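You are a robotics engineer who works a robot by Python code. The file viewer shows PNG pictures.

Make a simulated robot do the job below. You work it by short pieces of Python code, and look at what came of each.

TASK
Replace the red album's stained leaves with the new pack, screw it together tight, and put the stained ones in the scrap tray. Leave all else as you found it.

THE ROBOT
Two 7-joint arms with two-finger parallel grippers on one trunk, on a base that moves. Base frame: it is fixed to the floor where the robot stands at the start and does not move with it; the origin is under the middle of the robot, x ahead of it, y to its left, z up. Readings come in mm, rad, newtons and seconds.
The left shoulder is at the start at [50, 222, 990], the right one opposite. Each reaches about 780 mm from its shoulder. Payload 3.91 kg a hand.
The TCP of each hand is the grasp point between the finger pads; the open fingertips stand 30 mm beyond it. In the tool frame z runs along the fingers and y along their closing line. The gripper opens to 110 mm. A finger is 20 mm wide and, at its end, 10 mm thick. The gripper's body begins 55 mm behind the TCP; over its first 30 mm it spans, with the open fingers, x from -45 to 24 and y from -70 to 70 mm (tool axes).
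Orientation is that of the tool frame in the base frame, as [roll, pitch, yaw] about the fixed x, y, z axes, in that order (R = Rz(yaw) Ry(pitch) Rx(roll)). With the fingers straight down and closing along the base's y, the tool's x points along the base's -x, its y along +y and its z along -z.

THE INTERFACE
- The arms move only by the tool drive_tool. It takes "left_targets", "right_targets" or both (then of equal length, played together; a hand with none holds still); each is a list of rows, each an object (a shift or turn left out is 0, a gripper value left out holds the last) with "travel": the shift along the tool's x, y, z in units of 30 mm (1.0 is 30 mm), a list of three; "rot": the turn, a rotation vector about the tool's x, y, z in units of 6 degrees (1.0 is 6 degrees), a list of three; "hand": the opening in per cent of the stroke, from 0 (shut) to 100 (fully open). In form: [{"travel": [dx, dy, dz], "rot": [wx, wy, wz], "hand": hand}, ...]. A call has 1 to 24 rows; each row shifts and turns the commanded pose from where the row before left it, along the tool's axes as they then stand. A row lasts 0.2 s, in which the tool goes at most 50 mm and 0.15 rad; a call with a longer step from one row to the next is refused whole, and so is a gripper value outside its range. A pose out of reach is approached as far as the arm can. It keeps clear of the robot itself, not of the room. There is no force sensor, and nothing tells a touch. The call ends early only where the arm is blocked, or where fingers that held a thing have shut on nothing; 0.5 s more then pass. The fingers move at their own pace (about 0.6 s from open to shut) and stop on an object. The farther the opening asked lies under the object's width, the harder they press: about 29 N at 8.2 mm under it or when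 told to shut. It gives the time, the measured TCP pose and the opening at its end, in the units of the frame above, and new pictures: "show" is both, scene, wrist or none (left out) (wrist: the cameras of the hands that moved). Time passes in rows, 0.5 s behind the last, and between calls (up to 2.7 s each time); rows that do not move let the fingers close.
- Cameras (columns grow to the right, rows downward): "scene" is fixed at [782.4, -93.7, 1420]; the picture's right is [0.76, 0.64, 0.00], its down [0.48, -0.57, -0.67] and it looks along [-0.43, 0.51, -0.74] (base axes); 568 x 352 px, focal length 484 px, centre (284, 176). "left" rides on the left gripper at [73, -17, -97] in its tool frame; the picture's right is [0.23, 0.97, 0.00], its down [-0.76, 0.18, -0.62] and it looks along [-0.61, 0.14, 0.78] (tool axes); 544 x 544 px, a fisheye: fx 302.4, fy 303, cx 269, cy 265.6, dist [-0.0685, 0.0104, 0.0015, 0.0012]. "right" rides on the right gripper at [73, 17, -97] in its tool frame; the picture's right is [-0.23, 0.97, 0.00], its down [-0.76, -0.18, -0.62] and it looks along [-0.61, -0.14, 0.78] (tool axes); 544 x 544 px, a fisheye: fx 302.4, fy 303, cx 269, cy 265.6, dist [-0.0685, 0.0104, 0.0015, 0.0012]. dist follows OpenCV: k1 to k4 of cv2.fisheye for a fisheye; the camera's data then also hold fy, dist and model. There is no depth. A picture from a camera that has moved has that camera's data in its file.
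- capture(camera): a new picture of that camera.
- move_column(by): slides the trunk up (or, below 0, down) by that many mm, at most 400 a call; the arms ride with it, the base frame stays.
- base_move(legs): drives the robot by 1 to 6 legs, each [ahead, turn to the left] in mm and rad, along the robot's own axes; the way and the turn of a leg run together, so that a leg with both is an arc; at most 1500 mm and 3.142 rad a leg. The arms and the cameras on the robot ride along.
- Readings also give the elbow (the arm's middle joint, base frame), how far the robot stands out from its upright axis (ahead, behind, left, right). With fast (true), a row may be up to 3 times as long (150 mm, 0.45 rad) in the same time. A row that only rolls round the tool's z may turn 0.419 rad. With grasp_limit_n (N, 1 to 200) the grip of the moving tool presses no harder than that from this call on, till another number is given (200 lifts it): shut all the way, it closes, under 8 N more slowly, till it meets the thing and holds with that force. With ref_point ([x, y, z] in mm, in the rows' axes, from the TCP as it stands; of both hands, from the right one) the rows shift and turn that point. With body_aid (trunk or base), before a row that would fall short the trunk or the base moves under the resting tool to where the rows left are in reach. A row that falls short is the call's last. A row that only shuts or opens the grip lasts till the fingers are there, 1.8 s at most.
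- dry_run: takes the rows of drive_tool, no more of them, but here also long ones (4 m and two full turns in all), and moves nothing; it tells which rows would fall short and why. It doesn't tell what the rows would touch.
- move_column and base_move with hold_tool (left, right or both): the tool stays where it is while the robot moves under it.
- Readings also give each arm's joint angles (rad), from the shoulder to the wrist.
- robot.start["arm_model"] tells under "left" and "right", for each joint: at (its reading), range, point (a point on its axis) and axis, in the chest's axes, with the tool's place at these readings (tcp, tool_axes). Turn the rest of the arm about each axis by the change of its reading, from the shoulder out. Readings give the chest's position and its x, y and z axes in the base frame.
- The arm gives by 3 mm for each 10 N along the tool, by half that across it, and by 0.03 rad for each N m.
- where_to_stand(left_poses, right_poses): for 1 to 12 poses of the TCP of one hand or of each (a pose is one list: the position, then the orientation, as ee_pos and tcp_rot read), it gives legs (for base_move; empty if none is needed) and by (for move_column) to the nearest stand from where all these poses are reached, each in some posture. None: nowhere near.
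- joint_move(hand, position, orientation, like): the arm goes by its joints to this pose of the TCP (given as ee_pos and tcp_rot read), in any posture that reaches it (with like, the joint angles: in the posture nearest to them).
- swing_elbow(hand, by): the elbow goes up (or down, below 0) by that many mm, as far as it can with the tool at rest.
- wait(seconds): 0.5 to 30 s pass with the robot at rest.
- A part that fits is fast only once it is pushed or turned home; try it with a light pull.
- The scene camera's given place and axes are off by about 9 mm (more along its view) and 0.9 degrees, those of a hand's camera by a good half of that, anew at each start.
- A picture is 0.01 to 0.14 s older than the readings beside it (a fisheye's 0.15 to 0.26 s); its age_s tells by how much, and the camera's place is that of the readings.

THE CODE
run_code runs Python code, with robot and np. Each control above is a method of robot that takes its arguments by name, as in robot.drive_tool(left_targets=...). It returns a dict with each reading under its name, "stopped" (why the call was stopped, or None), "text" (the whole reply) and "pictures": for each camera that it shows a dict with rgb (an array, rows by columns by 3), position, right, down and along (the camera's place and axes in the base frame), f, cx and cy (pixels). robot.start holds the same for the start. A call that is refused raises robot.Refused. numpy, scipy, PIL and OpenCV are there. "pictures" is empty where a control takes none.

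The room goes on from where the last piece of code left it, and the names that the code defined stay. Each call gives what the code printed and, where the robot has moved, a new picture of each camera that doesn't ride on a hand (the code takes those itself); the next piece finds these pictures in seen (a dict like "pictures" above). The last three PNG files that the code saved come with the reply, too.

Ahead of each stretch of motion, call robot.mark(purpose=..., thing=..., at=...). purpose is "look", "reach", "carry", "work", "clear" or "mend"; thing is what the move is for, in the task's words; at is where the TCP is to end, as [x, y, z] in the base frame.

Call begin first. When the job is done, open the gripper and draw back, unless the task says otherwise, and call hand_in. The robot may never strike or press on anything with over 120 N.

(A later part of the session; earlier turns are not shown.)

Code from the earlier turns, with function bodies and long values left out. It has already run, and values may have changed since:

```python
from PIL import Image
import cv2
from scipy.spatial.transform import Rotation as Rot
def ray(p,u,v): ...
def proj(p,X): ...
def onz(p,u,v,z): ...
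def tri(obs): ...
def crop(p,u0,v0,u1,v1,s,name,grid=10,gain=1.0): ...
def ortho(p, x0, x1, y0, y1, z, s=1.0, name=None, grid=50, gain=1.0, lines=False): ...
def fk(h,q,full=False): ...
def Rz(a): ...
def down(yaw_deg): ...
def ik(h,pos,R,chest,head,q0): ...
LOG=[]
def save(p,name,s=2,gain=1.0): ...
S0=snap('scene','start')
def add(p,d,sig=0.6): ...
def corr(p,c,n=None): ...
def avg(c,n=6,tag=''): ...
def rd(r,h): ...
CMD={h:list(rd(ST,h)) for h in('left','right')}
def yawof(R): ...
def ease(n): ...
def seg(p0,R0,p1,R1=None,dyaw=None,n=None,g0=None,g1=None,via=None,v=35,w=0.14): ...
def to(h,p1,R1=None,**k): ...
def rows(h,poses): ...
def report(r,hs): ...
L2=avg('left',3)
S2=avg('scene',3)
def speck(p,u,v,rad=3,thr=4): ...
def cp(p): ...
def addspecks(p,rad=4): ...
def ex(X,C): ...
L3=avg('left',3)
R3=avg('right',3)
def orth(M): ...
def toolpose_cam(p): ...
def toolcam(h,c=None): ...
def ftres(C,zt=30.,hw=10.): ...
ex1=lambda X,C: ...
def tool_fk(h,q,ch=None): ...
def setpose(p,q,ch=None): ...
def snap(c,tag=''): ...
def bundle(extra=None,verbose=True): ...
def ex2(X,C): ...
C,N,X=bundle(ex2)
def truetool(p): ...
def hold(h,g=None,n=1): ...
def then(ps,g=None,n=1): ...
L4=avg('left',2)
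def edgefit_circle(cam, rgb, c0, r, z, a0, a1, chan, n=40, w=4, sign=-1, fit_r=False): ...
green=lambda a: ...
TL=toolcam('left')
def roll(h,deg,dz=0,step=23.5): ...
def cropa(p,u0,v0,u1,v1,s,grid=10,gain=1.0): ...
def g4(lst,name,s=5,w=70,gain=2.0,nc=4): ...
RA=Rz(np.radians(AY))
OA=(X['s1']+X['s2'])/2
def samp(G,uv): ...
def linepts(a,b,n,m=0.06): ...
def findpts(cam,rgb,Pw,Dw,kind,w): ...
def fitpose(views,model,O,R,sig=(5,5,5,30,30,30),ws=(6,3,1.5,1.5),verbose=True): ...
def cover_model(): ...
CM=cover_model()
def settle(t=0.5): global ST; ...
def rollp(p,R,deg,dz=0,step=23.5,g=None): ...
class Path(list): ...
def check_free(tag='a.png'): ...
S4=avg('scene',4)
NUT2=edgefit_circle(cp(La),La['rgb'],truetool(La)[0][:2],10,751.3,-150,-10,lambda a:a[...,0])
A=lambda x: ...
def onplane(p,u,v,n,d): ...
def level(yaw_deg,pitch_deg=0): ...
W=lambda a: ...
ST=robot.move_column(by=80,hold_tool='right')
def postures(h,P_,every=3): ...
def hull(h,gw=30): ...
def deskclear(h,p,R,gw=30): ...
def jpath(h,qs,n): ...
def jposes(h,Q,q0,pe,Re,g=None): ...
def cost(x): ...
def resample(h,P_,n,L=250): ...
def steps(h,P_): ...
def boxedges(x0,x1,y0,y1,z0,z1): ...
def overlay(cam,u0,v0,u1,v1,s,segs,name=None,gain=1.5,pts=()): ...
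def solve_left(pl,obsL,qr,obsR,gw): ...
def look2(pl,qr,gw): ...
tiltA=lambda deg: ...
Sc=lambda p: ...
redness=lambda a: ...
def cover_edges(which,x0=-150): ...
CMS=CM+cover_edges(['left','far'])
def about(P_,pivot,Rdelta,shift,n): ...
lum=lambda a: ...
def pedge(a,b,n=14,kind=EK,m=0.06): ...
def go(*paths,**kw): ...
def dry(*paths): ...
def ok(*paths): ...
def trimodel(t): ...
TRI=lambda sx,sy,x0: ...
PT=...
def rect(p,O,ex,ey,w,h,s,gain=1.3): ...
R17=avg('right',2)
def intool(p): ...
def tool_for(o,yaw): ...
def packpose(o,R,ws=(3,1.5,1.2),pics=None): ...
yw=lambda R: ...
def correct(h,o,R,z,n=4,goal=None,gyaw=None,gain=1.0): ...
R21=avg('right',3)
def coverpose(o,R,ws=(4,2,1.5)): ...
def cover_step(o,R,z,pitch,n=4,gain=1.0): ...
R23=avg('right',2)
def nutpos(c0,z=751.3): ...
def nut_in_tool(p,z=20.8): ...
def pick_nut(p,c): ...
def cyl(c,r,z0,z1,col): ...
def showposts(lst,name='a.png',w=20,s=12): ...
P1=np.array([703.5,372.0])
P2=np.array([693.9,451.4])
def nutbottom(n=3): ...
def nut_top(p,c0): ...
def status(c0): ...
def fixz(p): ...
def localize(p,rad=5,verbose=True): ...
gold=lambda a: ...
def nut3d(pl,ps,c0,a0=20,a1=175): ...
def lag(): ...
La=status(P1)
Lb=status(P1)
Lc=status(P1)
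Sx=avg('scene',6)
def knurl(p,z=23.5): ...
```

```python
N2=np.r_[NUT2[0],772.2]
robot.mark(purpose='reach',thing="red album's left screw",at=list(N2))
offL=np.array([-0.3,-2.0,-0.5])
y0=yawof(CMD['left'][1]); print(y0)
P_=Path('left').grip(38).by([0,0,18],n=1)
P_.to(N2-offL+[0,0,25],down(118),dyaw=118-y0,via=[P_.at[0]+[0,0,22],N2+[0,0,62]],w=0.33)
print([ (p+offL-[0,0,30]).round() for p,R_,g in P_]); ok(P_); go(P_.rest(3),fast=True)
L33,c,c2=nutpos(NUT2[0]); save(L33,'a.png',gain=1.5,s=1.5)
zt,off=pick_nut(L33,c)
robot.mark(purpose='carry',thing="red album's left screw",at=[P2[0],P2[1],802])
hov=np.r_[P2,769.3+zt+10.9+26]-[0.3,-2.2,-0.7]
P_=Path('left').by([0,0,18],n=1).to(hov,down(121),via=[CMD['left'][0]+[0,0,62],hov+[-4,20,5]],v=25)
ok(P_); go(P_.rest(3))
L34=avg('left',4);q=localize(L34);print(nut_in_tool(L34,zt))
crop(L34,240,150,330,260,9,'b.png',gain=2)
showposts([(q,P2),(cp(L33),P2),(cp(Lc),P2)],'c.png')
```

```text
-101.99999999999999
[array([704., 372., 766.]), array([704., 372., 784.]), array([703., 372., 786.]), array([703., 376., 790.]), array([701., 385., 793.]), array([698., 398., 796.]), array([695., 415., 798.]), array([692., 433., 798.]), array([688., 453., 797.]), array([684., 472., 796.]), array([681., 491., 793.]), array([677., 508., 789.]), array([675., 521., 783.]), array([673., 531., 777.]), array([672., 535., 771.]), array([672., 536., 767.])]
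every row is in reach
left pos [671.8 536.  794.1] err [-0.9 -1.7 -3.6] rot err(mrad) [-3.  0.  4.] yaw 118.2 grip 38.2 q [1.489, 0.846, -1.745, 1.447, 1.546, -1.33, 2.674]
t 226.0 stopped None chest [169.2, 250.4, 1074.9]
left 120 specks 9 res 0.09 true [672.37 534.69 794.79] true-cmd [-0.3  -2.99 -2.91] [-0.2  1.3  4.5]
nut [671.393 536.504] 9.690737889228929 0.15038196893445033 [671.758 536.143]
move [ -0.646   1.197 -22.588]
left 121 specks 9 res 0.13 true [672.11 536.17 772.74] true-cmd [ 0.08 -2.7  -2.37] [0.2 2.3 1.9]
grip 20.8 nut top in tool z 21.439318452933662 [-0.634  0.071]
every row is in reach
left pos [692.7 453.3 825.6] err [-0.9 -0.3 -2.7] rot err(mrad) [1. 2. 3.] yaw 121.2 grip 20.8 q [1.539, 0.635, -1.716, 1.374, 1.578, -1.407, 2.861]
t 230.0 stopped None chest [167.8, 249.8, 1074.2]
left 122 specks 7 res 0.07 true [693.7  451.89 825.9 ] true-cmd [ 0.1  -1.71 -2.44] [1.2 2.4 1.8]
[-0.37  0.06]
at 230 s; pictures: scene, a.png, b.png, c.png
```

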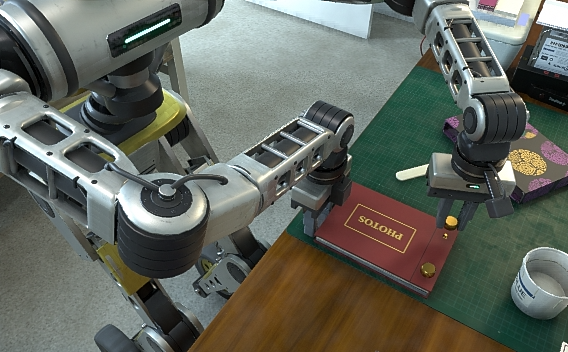

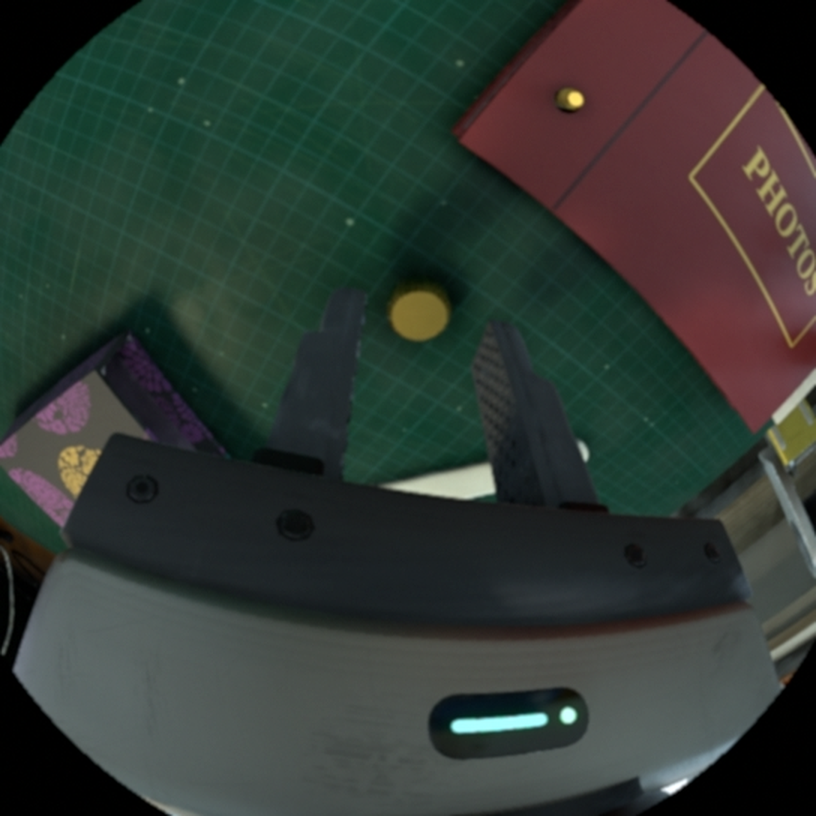

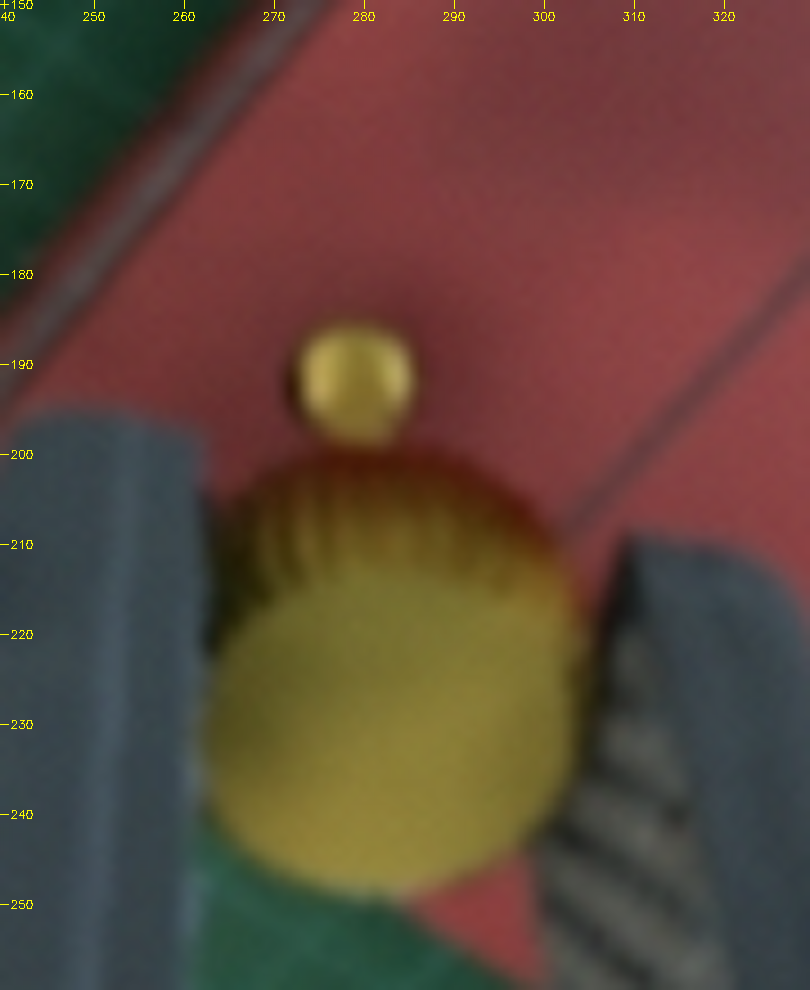

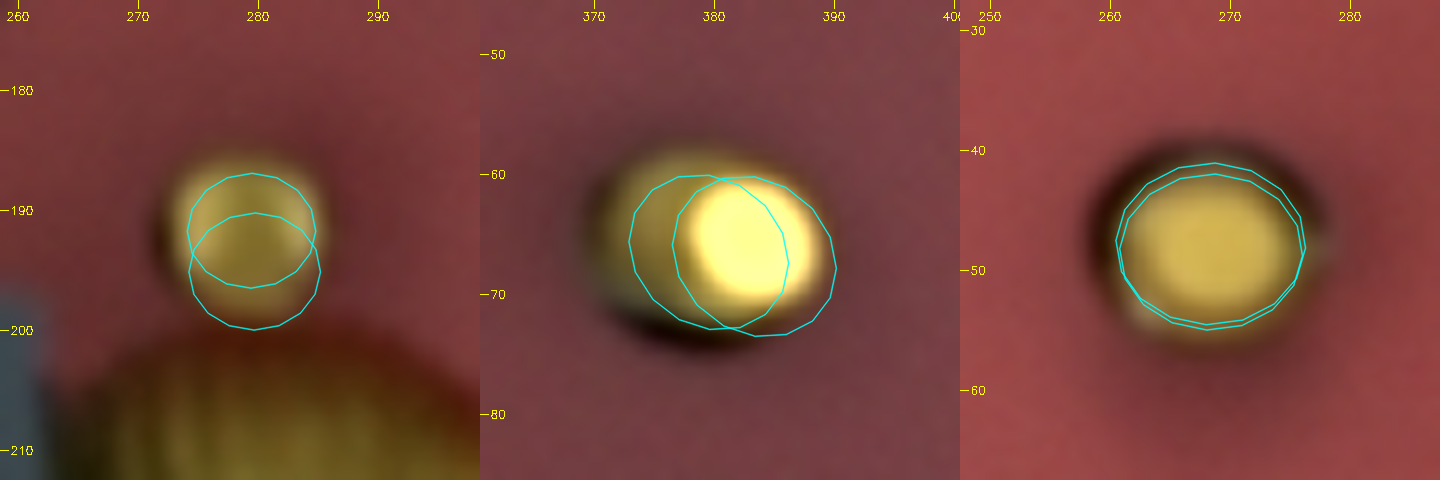

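```python
P2=np.array([694.3,451.0]); NB=np.array([-0.45,0.05,zt+10.9])
T,R=truetool(L34); b=T+R@NB; d=np.r_[P2,772]-b; print(d)
go(Path('left').by(d,via=[CMD['left'][0]+[d[0],d[1],-6]],n=4).rest(3),quiet=True)
L35,b=nutbottom()
assert np.linalg.norm(b[:2]-P2)<2
d=np.r_[(P2-b[:2])*0.9,766.7-b[2]]
go(Path('left').by([d[0],d[1],-1.5],n=1).by([0,0,d[2]+1.5],n=3).rest(3))
L36,b=nutbottom(); print(nut_top(L36,P2))
```

```text
[  0.955  -1.285 -21.562]
left 123 specks 7 res 0.05 true [694.88 449.99 803.16] true-cmd [ 0.33 -2.33 -3.61] [1.6 2.1 1.1]
nut bottom [694.54 450.4  770.83] in tool [-0.28  0.39] grip 20.8
left pos [693.5 452.9 801.1] err [-0.8  0.  -1.6] rot err(mrad) [1. 2. 3.] yaw 121.2 grip 20.8 q [1.522, 0.62, -1.765, 1.351, 1.581, -1.347, 2.854]
t 233.0 stopped None chest [166.9, 248.5, 1070.2]
left 124 specks 7 res 0.05 true [694.4  451.27 800.38] true-cmd [ 0.05 -1.58 -2.28] [0.5 2.4 1.4]
nut bottom [694.04 451.65 768.04] in tool [-0.35  0.42] grip 20.8
(np.float64(780.26), array([0.07, 0.08]))
at 233 s; pictures: scene
```

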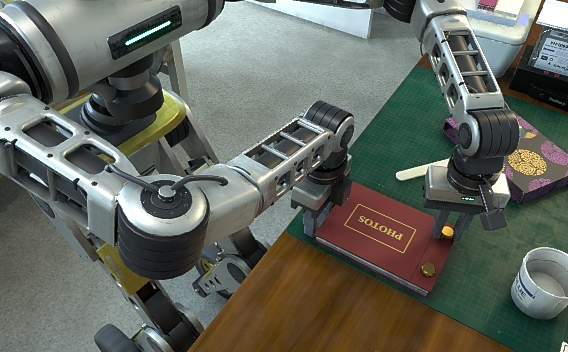

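```python
robot.mark(purpose='work',thing="red album's left screw",at=[P2[0],P2[1],796.7])
go(Path('left').by([0.1,-0.4,-0.7],n=1).roll(-331,-1.3).rest(2))
L37,b=nutbottom(); print(nut_top(L37,P2),lag())
g4([(L36,283,220),(L37,283,220),(snap('scene'),440,245)],'a.png',s=5,w=90)
```

```text
left pos [692.3 453.5 799. ] err [-2.1  1.  -1.7] rot err(mrad) [ 1.  4. -0.] yaw 150.0 grip 20.8 q [1.522, 0.62, -1.763, 1.351, 1.581, -1.351, -2.927]
t 236.9 stopped None chest [169.2, 249.9, 1068.6]
left 125 specks 8 res 0.05 true [694.06 451.62 799.27] true-cmd [-0.38 -0.84 -1.38] [1.7 3.6 7. ]
nut bottom [693.53 451.85 766.93] in tool [-0.31  0.29] grip 20.8
(np.float64(779.31), array([0.11, 0.54])) [np.float64(-0.2), np.float64(-0.4)]
at 237 s; pictures: scene, a.png
```

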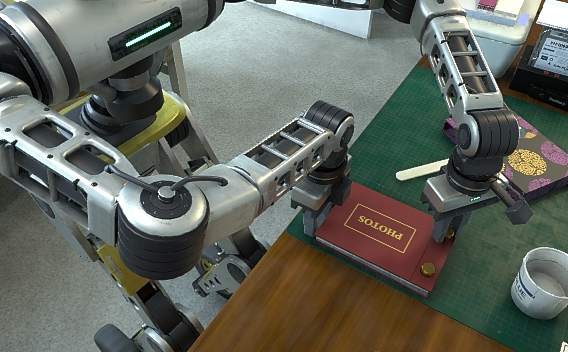

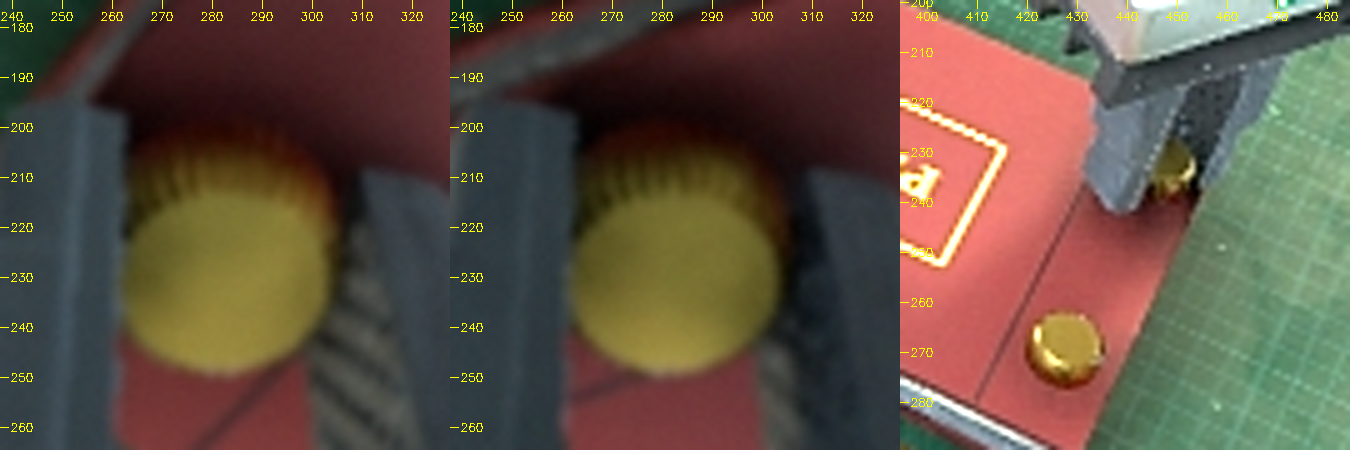

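```python
for up,dn,a in[(1.0,-1.2,331),(0.8,-1.2,331),(0.8,-1.1,331),(0.6,-0.4,225)]:
    go(Path('left').grip(32).roll(331,up).grip(0),quiet=True); La=status(P2)
    assert 19.5<ST['left_grip_width']<22 and truetool(La)[0][2]>795.3
    go(Path('left').roll(-a,dn,step=23.5 if a>300 else 18).rest(0 if a>300 else 2),quiet=True); print('lag',lag(),ST['left_grip_width'])
Lc=status(P2); Sx=avg('scene',6); nut3d(Lc,Sx,P2)
g4([(La,283,220),(Lc,283,220),(Sx,440,245)],'a.png',s=6,w=80); save(Lc,'left.png',gain=1.5)
```

```text
left 127 specks 6 res 0.05 true [694.65 450.68 798.81] true-cmd [ 0.2  -1.77 -2.84] [-2.5  1.6  2.1]
  nut top (np.float64(780.13), array([0.17, 0.2 ])) grip 20.9 fk yaw lag mrad 4.3
lag [np.float64(0.1), np.float64(-1.4)] 20.9
left 128 specks 6 res 0.07 true [694.4  451.   798.38] true-cmd [-0.05 -1.45 -2.87] [0.1 3.2 4.4]
  nut top (np.float64(778.88), array([0.06, 0.07])) grip 20.7 fk yaw lag mrad 6.3
lag [np.float64(2.2), np.float64(1.6)] 20.7
left 129 specks 7 res 0.06 true [694.54 450.85 798.95] true-cmd [ 0.1 -1.6 -1.9] [1.6 3.6 2.8]
  nut top (np.float64(777.45), array([0.24, 0.28])) grip 20.7 fk yaw lag mrad 4.1
lag [np.float64(3.4), np.float64(-0.4)] 20.7
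left 130 specks 6 res 0.06 true [694.5  450.64 797.69] true-cmd [ 0.06 -1.81 -2.66] [5.4 0.2 1.7]
  nut top (np.float64(776.41), array([0.09, 0.11])) grip 20.8 fk yaw lag mrad 3.4
lag [np.float64(10.2), np.float64(10.6)] 20.4
left 131 specks 11 res 0.06 true [694.76 452.68 797.24] true-cmd [ 0.32  0.22 -2.71] [-2.8 -0.7 10. ]
  nut top (np.float64(775.78), array([0.22, 0.02])) grip 20.4 fk yaw lag mrad 10.2
nut3d [694.17 450.76 775.75] res 0.14 scene c [694.06 450.53] e 0.42 left c [694.29 450.94]
at 270 s; pictures: scene, a.png, left.png
```

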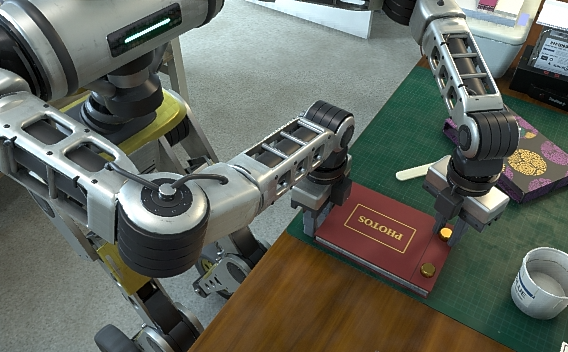

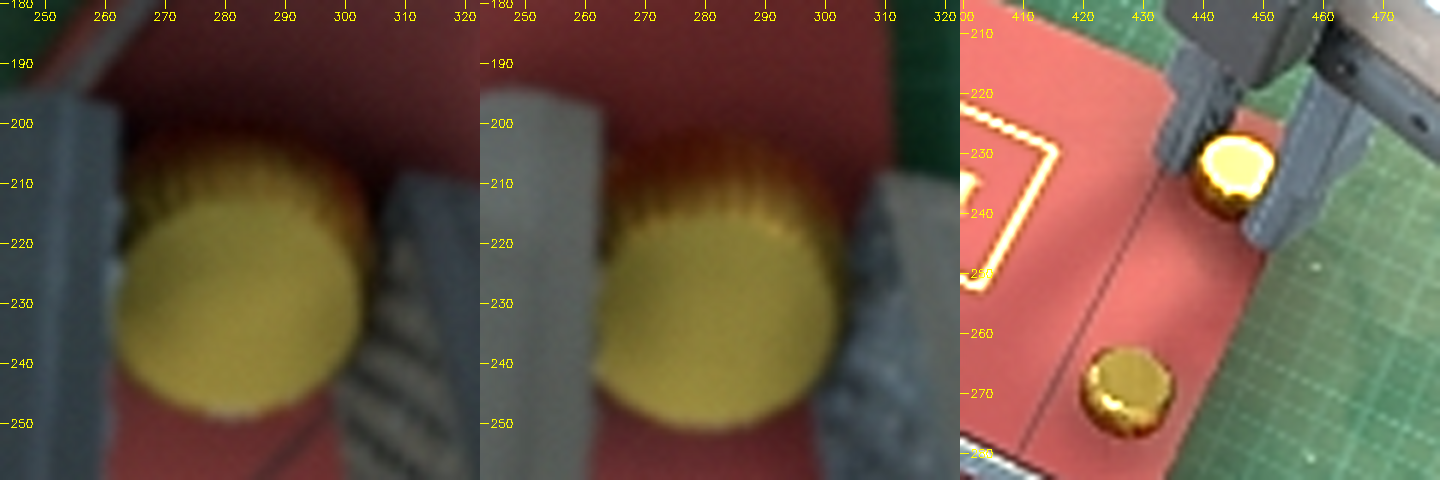

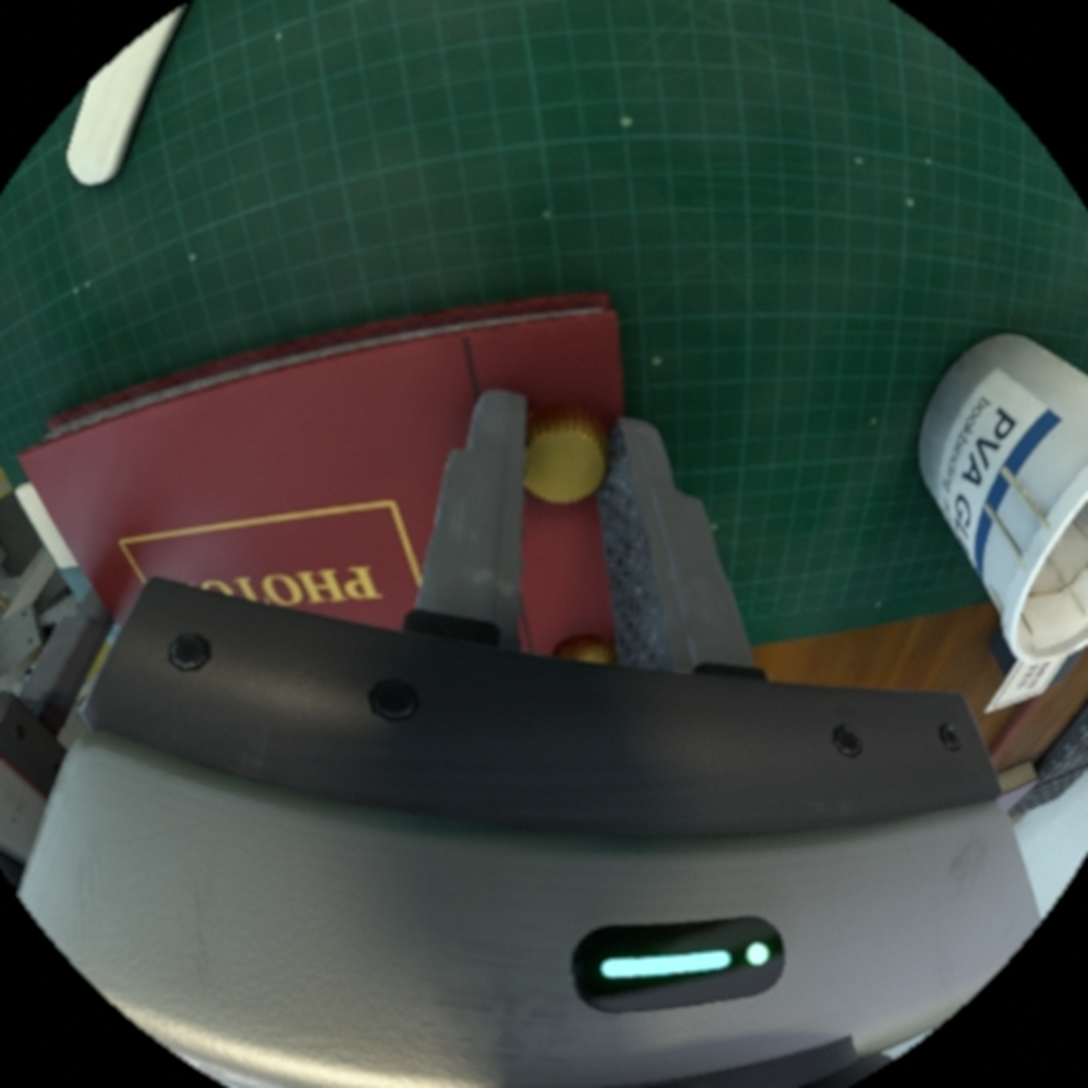

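```python
go(Path('left').roll(-80,0,step=16).rest(2),quiet=True); print('lag',lag(),ST['left_grip_width'])
Ld=status(P2); Sy=avg('scene',6)
q=cp(Ld)
fitpose([q],CM,OA,RA,sig=(5,5,3,3,3,30),ws=(3,2,1.5))
c1_,r_,e=edgefit_circle(q,Ld['rgb'],P1,9.65,776,0,350,green,fit_r=True); print('right nut',c1_,r_,e)
nut3d(Ld,Sy,P1); nut3d(Ld,Sx,P1)
ca=edgefit_circle(cp(Lc),Lc['rgb'],P2,9.65,776,-169,-39,green,w=3)[0]; cb=edgefit_circle(q,Ld['rgb'],P2,9.65,776,111,241,green,w=3)[0]
print('left nut two views',tri([(cp(Lc),*proj(cp(Lc),np.r_[ca,776])[0]),(q,*proj(q,np.r_[cb,776])[0])]))
g4([(Lc,283,220),(Ld,283,220),(Sy,440,245)],'a.png',s=6,w=80); save(Ld,'left.png',gain=1.5)
```

```text
lag [np.float64(4.7), np.float64(5.8)] 20.5
left 133 specks 9 res 0.08 true [695.06 451.01 797.09] true-cmd [ 0.62 -1.44 -2.86] [-2.5  1.9 11. ]
  nut top (np.float64(775.54), array([ 0.03, -0.12])) grip 20.5 fk yaw lag mrad 4.7
  fit n 19 med px 0.12 O [699.32 412.57 764.38] rpy [0.06 0.06 7.87] sd [0.4 0.4 0.5 3.3 3.6 4.6]
right nut [704.137 371.606] 9.498433178675626 0.14920941339729232
nut3d [703.8  371.37 775.65] res 0.34 scene c [703.52 371.27] e 0.20 left c [704.35 371.68]
nut3d [703.74 371.34 775.61] res 0.38 scene c [703.42 371.22] e 0.24 left c [704.35 371.68]
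left nut two views (array([694.357, 450.643, 775.525]), [0.011709543615831625, 0.011709543615953256])
at 271 s; pictures: scene, a.png, left.png
```

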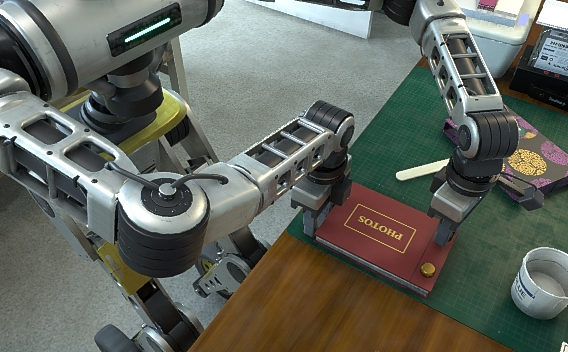

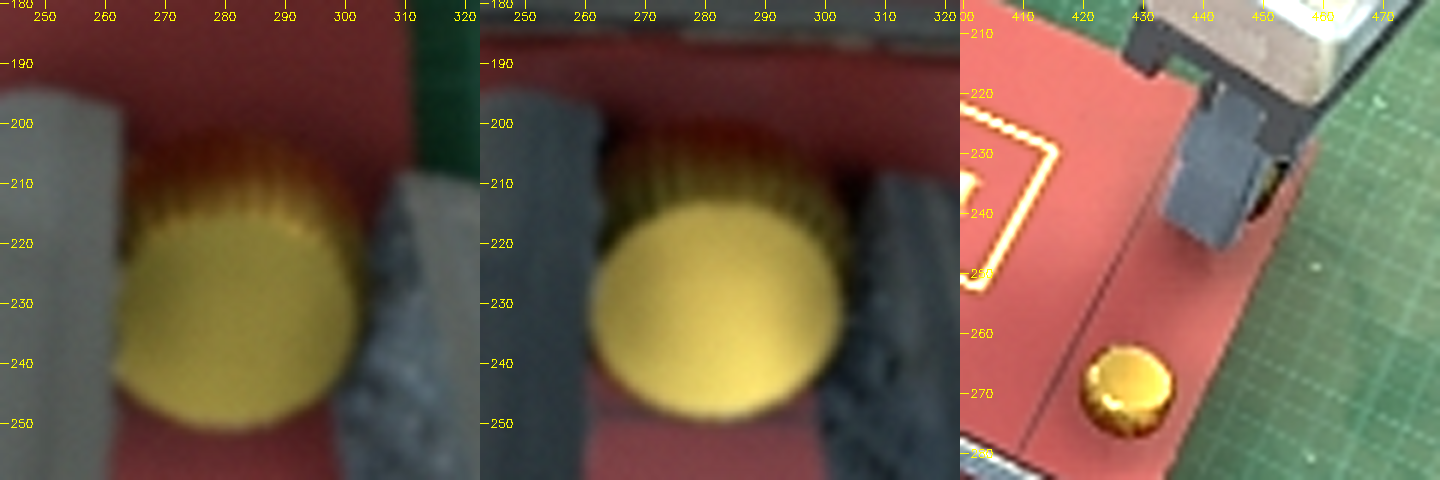

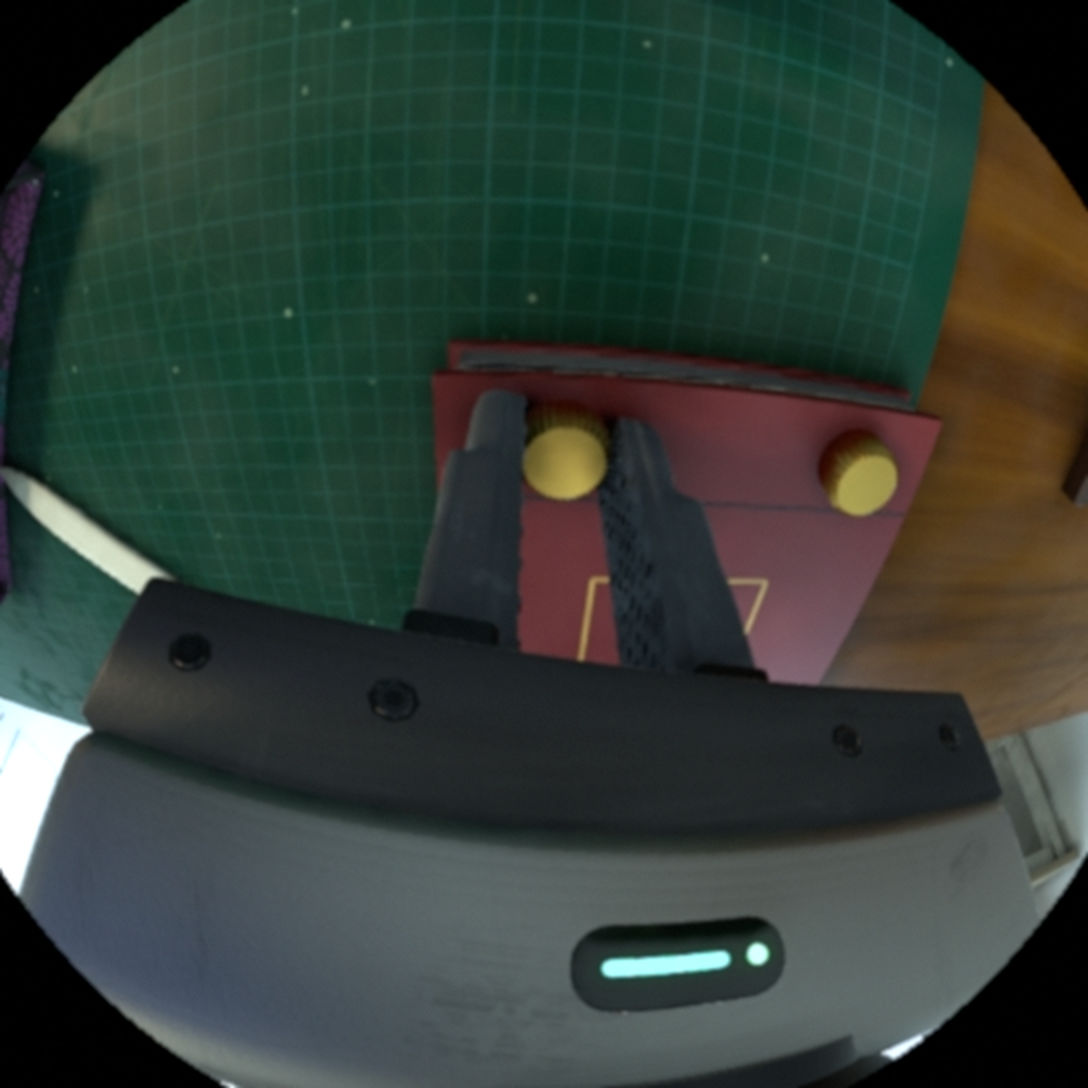

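```python
def topray(p,c0):
    q=cp(p); y=yawof(truetool(p)[1]); v=np.r_[c0,776]-q['position']; y=np.degrees(np.arctan2(v[1],v[0]))
    c=edgefit_circle(q,p['rgb'],c0,9.65,776,y-60,y+60,green,w=3)[0]; return (q,*proj(q,np.r_[c,776])[0])
keep={i:N[i].copy() for i in(L2['i'],L3['i'])}
for p in(L2,L3,L4): localize(p)
print('left nut at start',tri([topray(L2,X['s2'][:2]),topray(L3,X['s2'][:2])]),tri([topray(L2,X['s2'][:2]),topray(L4,X['s2'][:2])]))
print('right nut at start',tri([topray(L2,X['s1'][:2]),topray(L3,X['s1'][:2])]))
print('left nut now',tri([topray(Lc,P2),topray(Ld,P2)]))
print('right start / now with scene'); nut3d(L4,S2,X['s1'][:2]); nut3d(L3,S2,X['s1'][:2]); nut3d(Ld,Sy,P1); nut3d(L37,LOG[L37['i']+1],P1)
def unwrap(p,r=10.3):
    c=nut_in_tool(p,21.3); a=np.radians(np.arange(-85,60,0.25)); zs=np.arange(21,30,0.08)
    Pw=np.stack([np.tile(c[0]+r*np.cos(a),(len(zs),1)),np.tile(c[1]+r*np.sin(a),(len(zs),1)),np.tile(zs[:,None],(1,len(a)))],-1)
    g=samp(p['rgb'][...,:2].mean(2).astype(np.float32),proj(TL,Pw.reshape(-1,3)).reshape(len(zs),len(a),2))
    g=g/cv2.GaussianBlur(g,(0,0),25,sigmaY=1); return np.clip(128+600*(g-1),0,255).astype(np.uint8)
Image.fromarray(np.vstack([unwrap(p) for p in(L36,L37,La,Lc,Ld)])).save('a.png')
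```

```text
left 9 specks 1 res 0.07 true [648.67 495.56 875.14] true-cmd [ -1.33   0.56 -24.86] [0.3 5.6 1.1]
left 12 specks 1 res 0.06 true [692.77 450.68 797.64] true-cmd [  0.27  -1.32 -27.36] [-0.1  0.2  7. ]
left 15 specks 1 res 0.01 true [693.84 451.82 770.91] true-cmd [  0.54  -0.58 -25.29] [-1.4 -2.8  6.5]
left nut at start (array([694.416, 452.246, 778.429]), [0.32924772790601137, 0.3292477279059213]) (array([694.623, 452.035, 777.944]), [0.23292919140343765, 0.23292919140337992])
right nut at start (array([702.974, 369.798, 774.213]), [0.18426198614445613, 0.1842619861444491])
left nut now (array([694.358, 450.77 , 775.626]), [0.06493233403966045, 0.06493233403956535])
right start / now with scene
nut3d [703.98 371.29 777.5 ] res 0.34 scene c [704.1 372.2] e 0.17 left c [702.52 369.93]
nut3d [704.11 371.99 776.31] res 0.04 scene c [704.1 372.2] e 0.17 left c [703.9  371.78]
nut3d [703.8  371.37 775.65] res 0.34 scene c [703.52 371.27] e 0.20 left c [704.35 371.68]
nut3d [703.68 371.84 775.38] res 0.28 scene c [703.49 371.53] e 0.18 left c [704.3  372.17]
at 271 s; pictures: a.png
```

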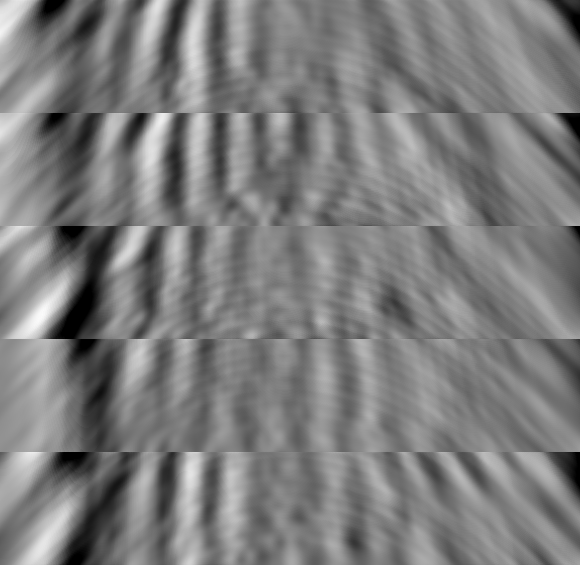

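```python
for p in(L2,L3,L4):
    setpose(p,p['q'],[np.array([167.5,249.6,990.5]),Rz(-0.0048)]); p['zfix']=1; localize(p)
print('left nut at start',tri([topray(L2,X['s2'][:2]),topray(L3,X['s2'][:2])]),tri([topray(L2,X['s2'][:2]),topray(L4,X['s2'][:2])]))
print('left nut now',tri([topray(Lc,P2),topray(Ld,P2)]))
print('right start / now with scene'); nut3d(L4,S2,X['s1'][:2]); nut3d(L3,S2,X['s1'][:2]); nut3d(Ld,Sy,P1); nut3d(L37,LOG[L37['i']+1],P1);
```

```text
left 9 specks 11 res 0.05 true [650.86 496.29 900.61] true-cmd [0.86 1.29 0.61] [ 0.3  4.9 13.1]
left 12 specks 10 res 0.07 true [693.36 451.04 825.37] true-cmd [ 0.86 -0.96  0.37] [ 1.1 -0.3 14.5]
left 15 specks 8 res 0.08 true [693.39 451.98 796.44] true-cmd [ 0.09 -0.42  0.24] [-1.1 -2.5  5.1]
left nut at start (array([694.153, 451.97 , 776.141]), [0.07661400401145353, 0.0766140040115447]) (array([694.214, 451.84 , 775.909]), [0.08035162912792125, 0.08035162912818604])
left nut now (array([694.358, 450.77 , 775.626]), [0.06493233403966045, 0.06493233403956535])
right start / now with scene
nut3d [704.13 372.11 776.1 ] res 0.02 scene c [704.1 372.2] e 0.17 left c [704.1  372.04]
nut3d [704.13 372.31 775.83] res 0.05 scene c [704.1 372.2] e 0.17 left c [704.25 372.4 ]
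nut3d [703.8  371.37 775.65] res 0.34 scene c [703.52 371.27] e 0.20 left c [704.35 371.68]
nut3d [703.68 371.84 775.38] res 0.28 scene c [703.49 371.53] e 0.18 left c [704.3  372.17]
at 271 s; pictures: none, as the robot has not moved
```

```python
robot.mark(purpose='clear',thing="red album",at=[610,560,900])
Pl=Path('left').grip(44).by([0,0,25],n=2); Pl.to([610,560,905],down(-130),dyaw=54,via=[Pl.at[0]+[0,0,60]],g=110,n=10)
Pr=Path('right').grip(54).by(RA@[-4,0,30],n=2); Pr.to([500,240,900],down(-25),via=[Pr.at[0]+[-3,0,70]],n=10)
Pr[5]=(Pr[5][0],Pr[5][1],110)
print(steps('left',Pl),steps('right',Pr)); ok(Pl,Pr); go(Pl.rest(3),Pr)
Rf=avg('right',4);Lf=avg('left',3);Sf=avg('scene',6)
save(Rf,'right.png',gain=1.2);save(Lf,'left.png',gain=1.4)
Image.fromarray(np.hstack([cropa(p,290,80,568,352,3,grid=0) for p in(S2,Sf)])).save('a.png')
fitpose([Sc(Sf)],CMS,OA,RA,sig=(5,5,3,10,10,30),ws=(2,1.5));fitpose([Sc(S0)],CMS,OA,RA,sig=(5,5,3,10,10,30),ws=(2,1.5));
```

```text
(np.float64(26.8), np.float64(0.112)) (np.float64(22.9), np.float64(0.066))
every row is in reach
left pos [608.8 558.8 903.5] err [-1.2 -1.2 -1.5] rot err(mrad) [-2. -2. -2.] yaw -130.1 grip 109.7 q [1.676, 1.094, -1.651, 1.778, 1.62, -1.571, -1.583]
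right pos [500.1 238.9 898.9] err [ 0.1 -1.1 -1.1] rot err(mrad) [ 3.  1. -1.] yaw -25.1 grip 109.6 q [1.587, 0.323, -1.548, 1.983, -1.543, 1.588, -1.047]
t 275.0 stopped None chest [167.1, 249.7, 1077.7]
  fit n 121 med px 0.09 O [699.01 411.02 765.2 ] rpy [-0.31  0.1   7.68] sd [0.2 0.6 0.9 3.4 3.6 1.9]
  fit n 122 med px 0.09 O [698.88 411.33 765.32] rpy [-0.37  0.    7.25] sd [0.2 0.7 0.9 3.2 3.6 2. ]
at 275 s; pictures: scene, right.png, left.png, a.png
```

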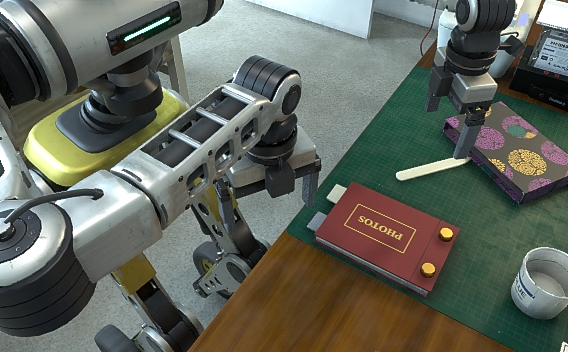

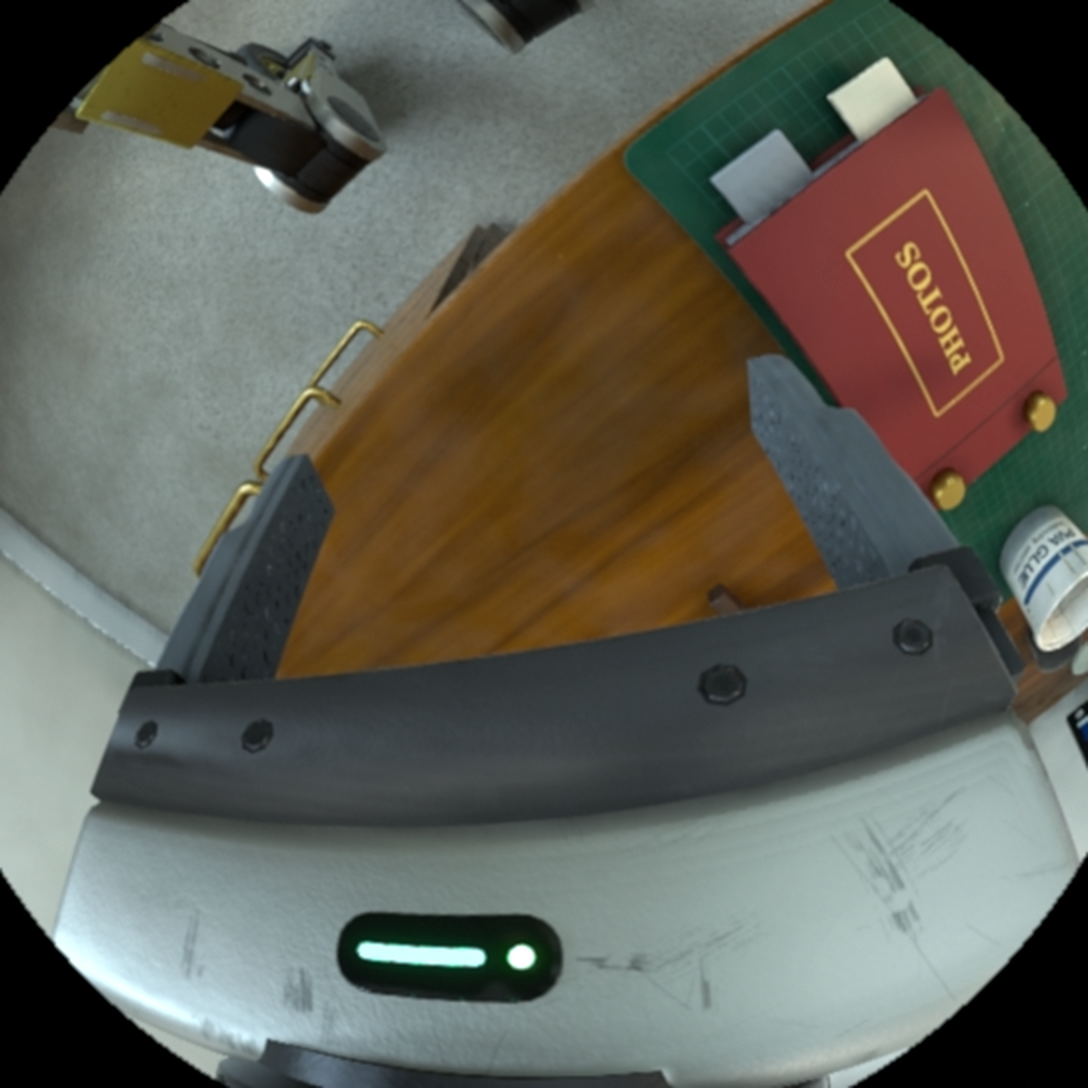

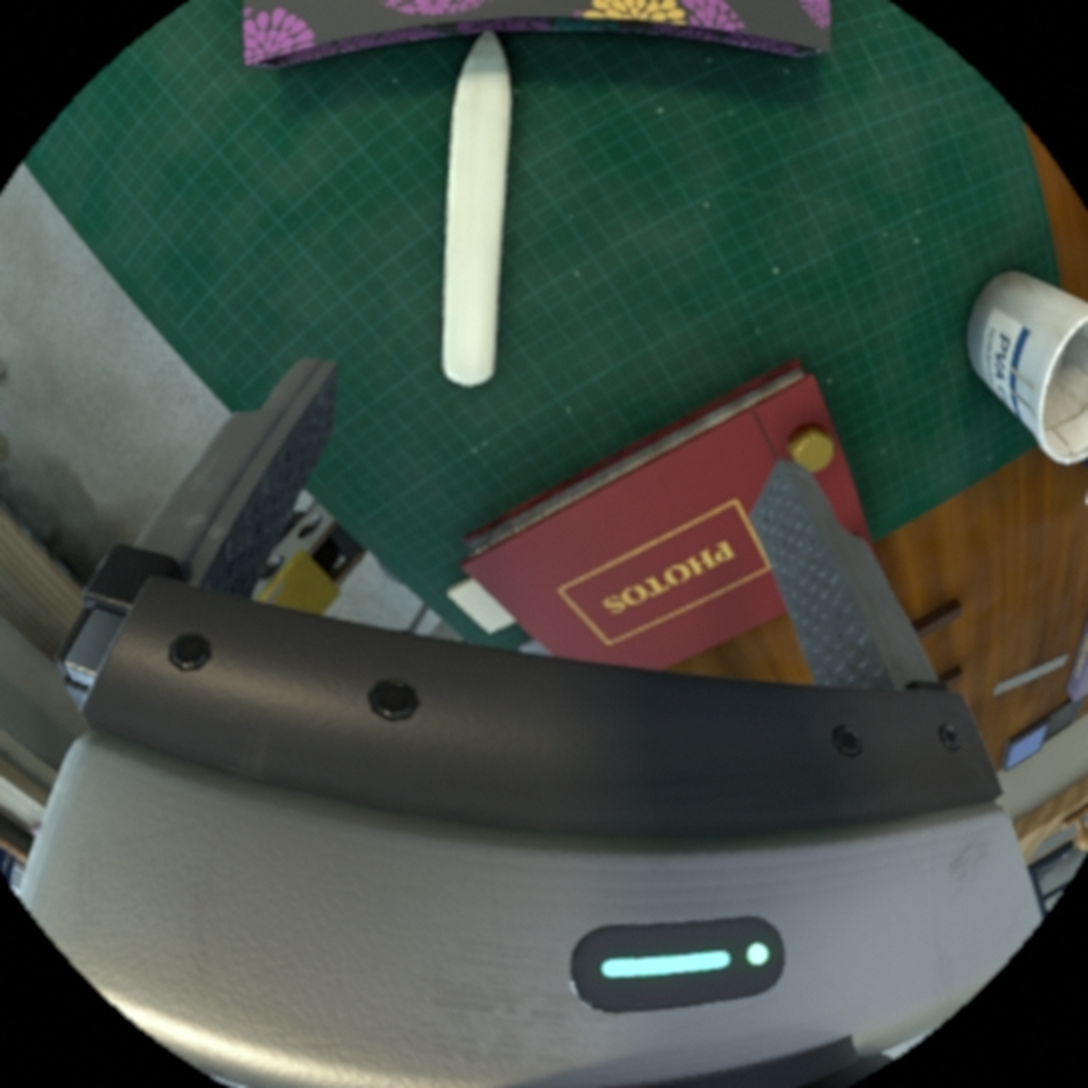

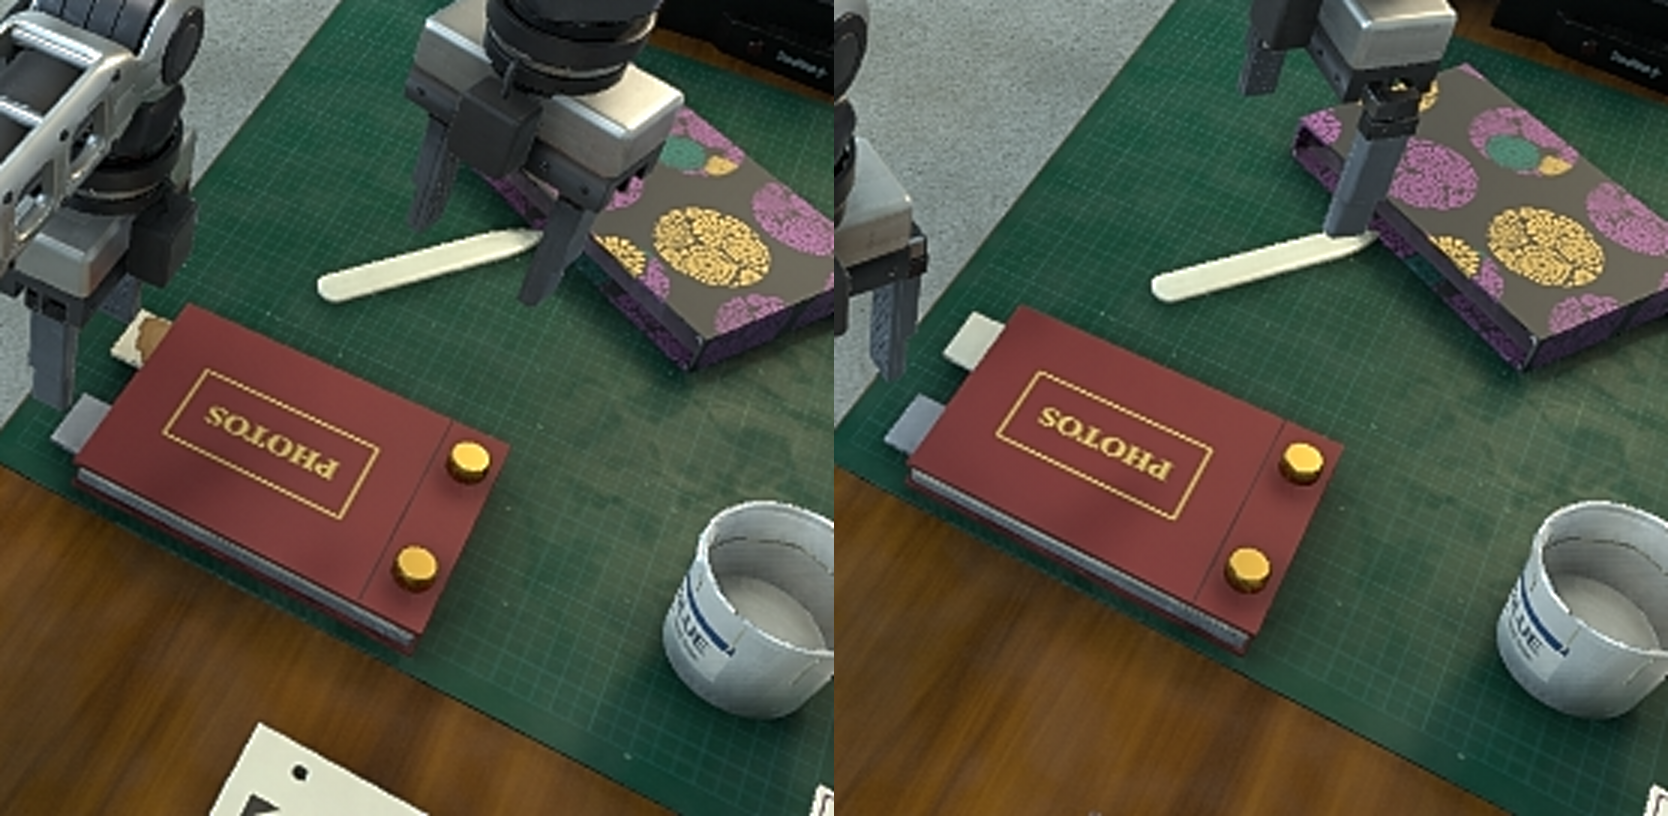

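```python
q=cp(R17);T,R=truetool(R17)
Rg_=Rz(np.radians(-82.8)); o0=np.r_[(T-Rg_@[-193.5,35,0])[:2],749]
o,Rp_=fitpose([q],PT['nr']+[pedge((-181,-67,0),(-150,-67,0),8),pedge((-206.5,15,-6),(-206.5,55,-6),10),pedge((-206.5,15,-2),(-185,15,-2),6),pedge((-206.5,55,-2),(-185,55,-2),6),pedge((-181,-67,-8),(-181,-25,-8),8)],o0,Rg_,sig=(4,4,15,20,80,30),ws=(5,3,2,1.5))
Image.fromarray(np.hstack([cropa(p,0,310,80,430,7,gain=1.4) for p in(R3,R21,R23)])).save('a.png')
```

```text
fit n 50 med px 0.14 O [ 754.04 -240.56  744.75] rpy [ -0.64   0.63 -83.63] sd [ 0.4  0.2  2.2 10.6  6.7  1.9]
at 275 s; pictures: a.png
```

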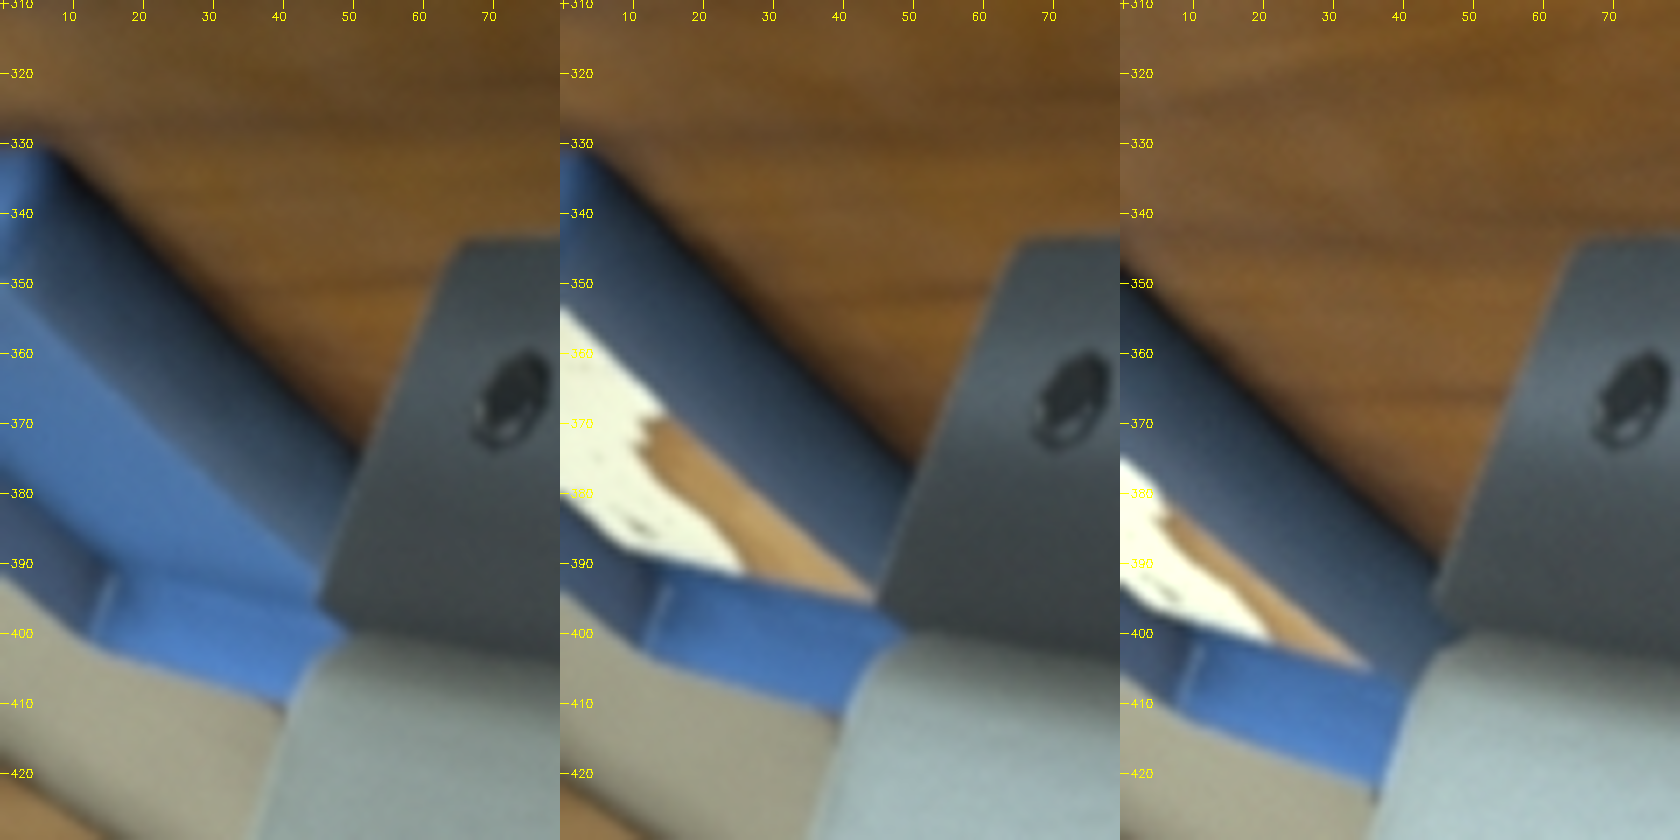

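Request:
hand_in()

```text
Handed in.
```

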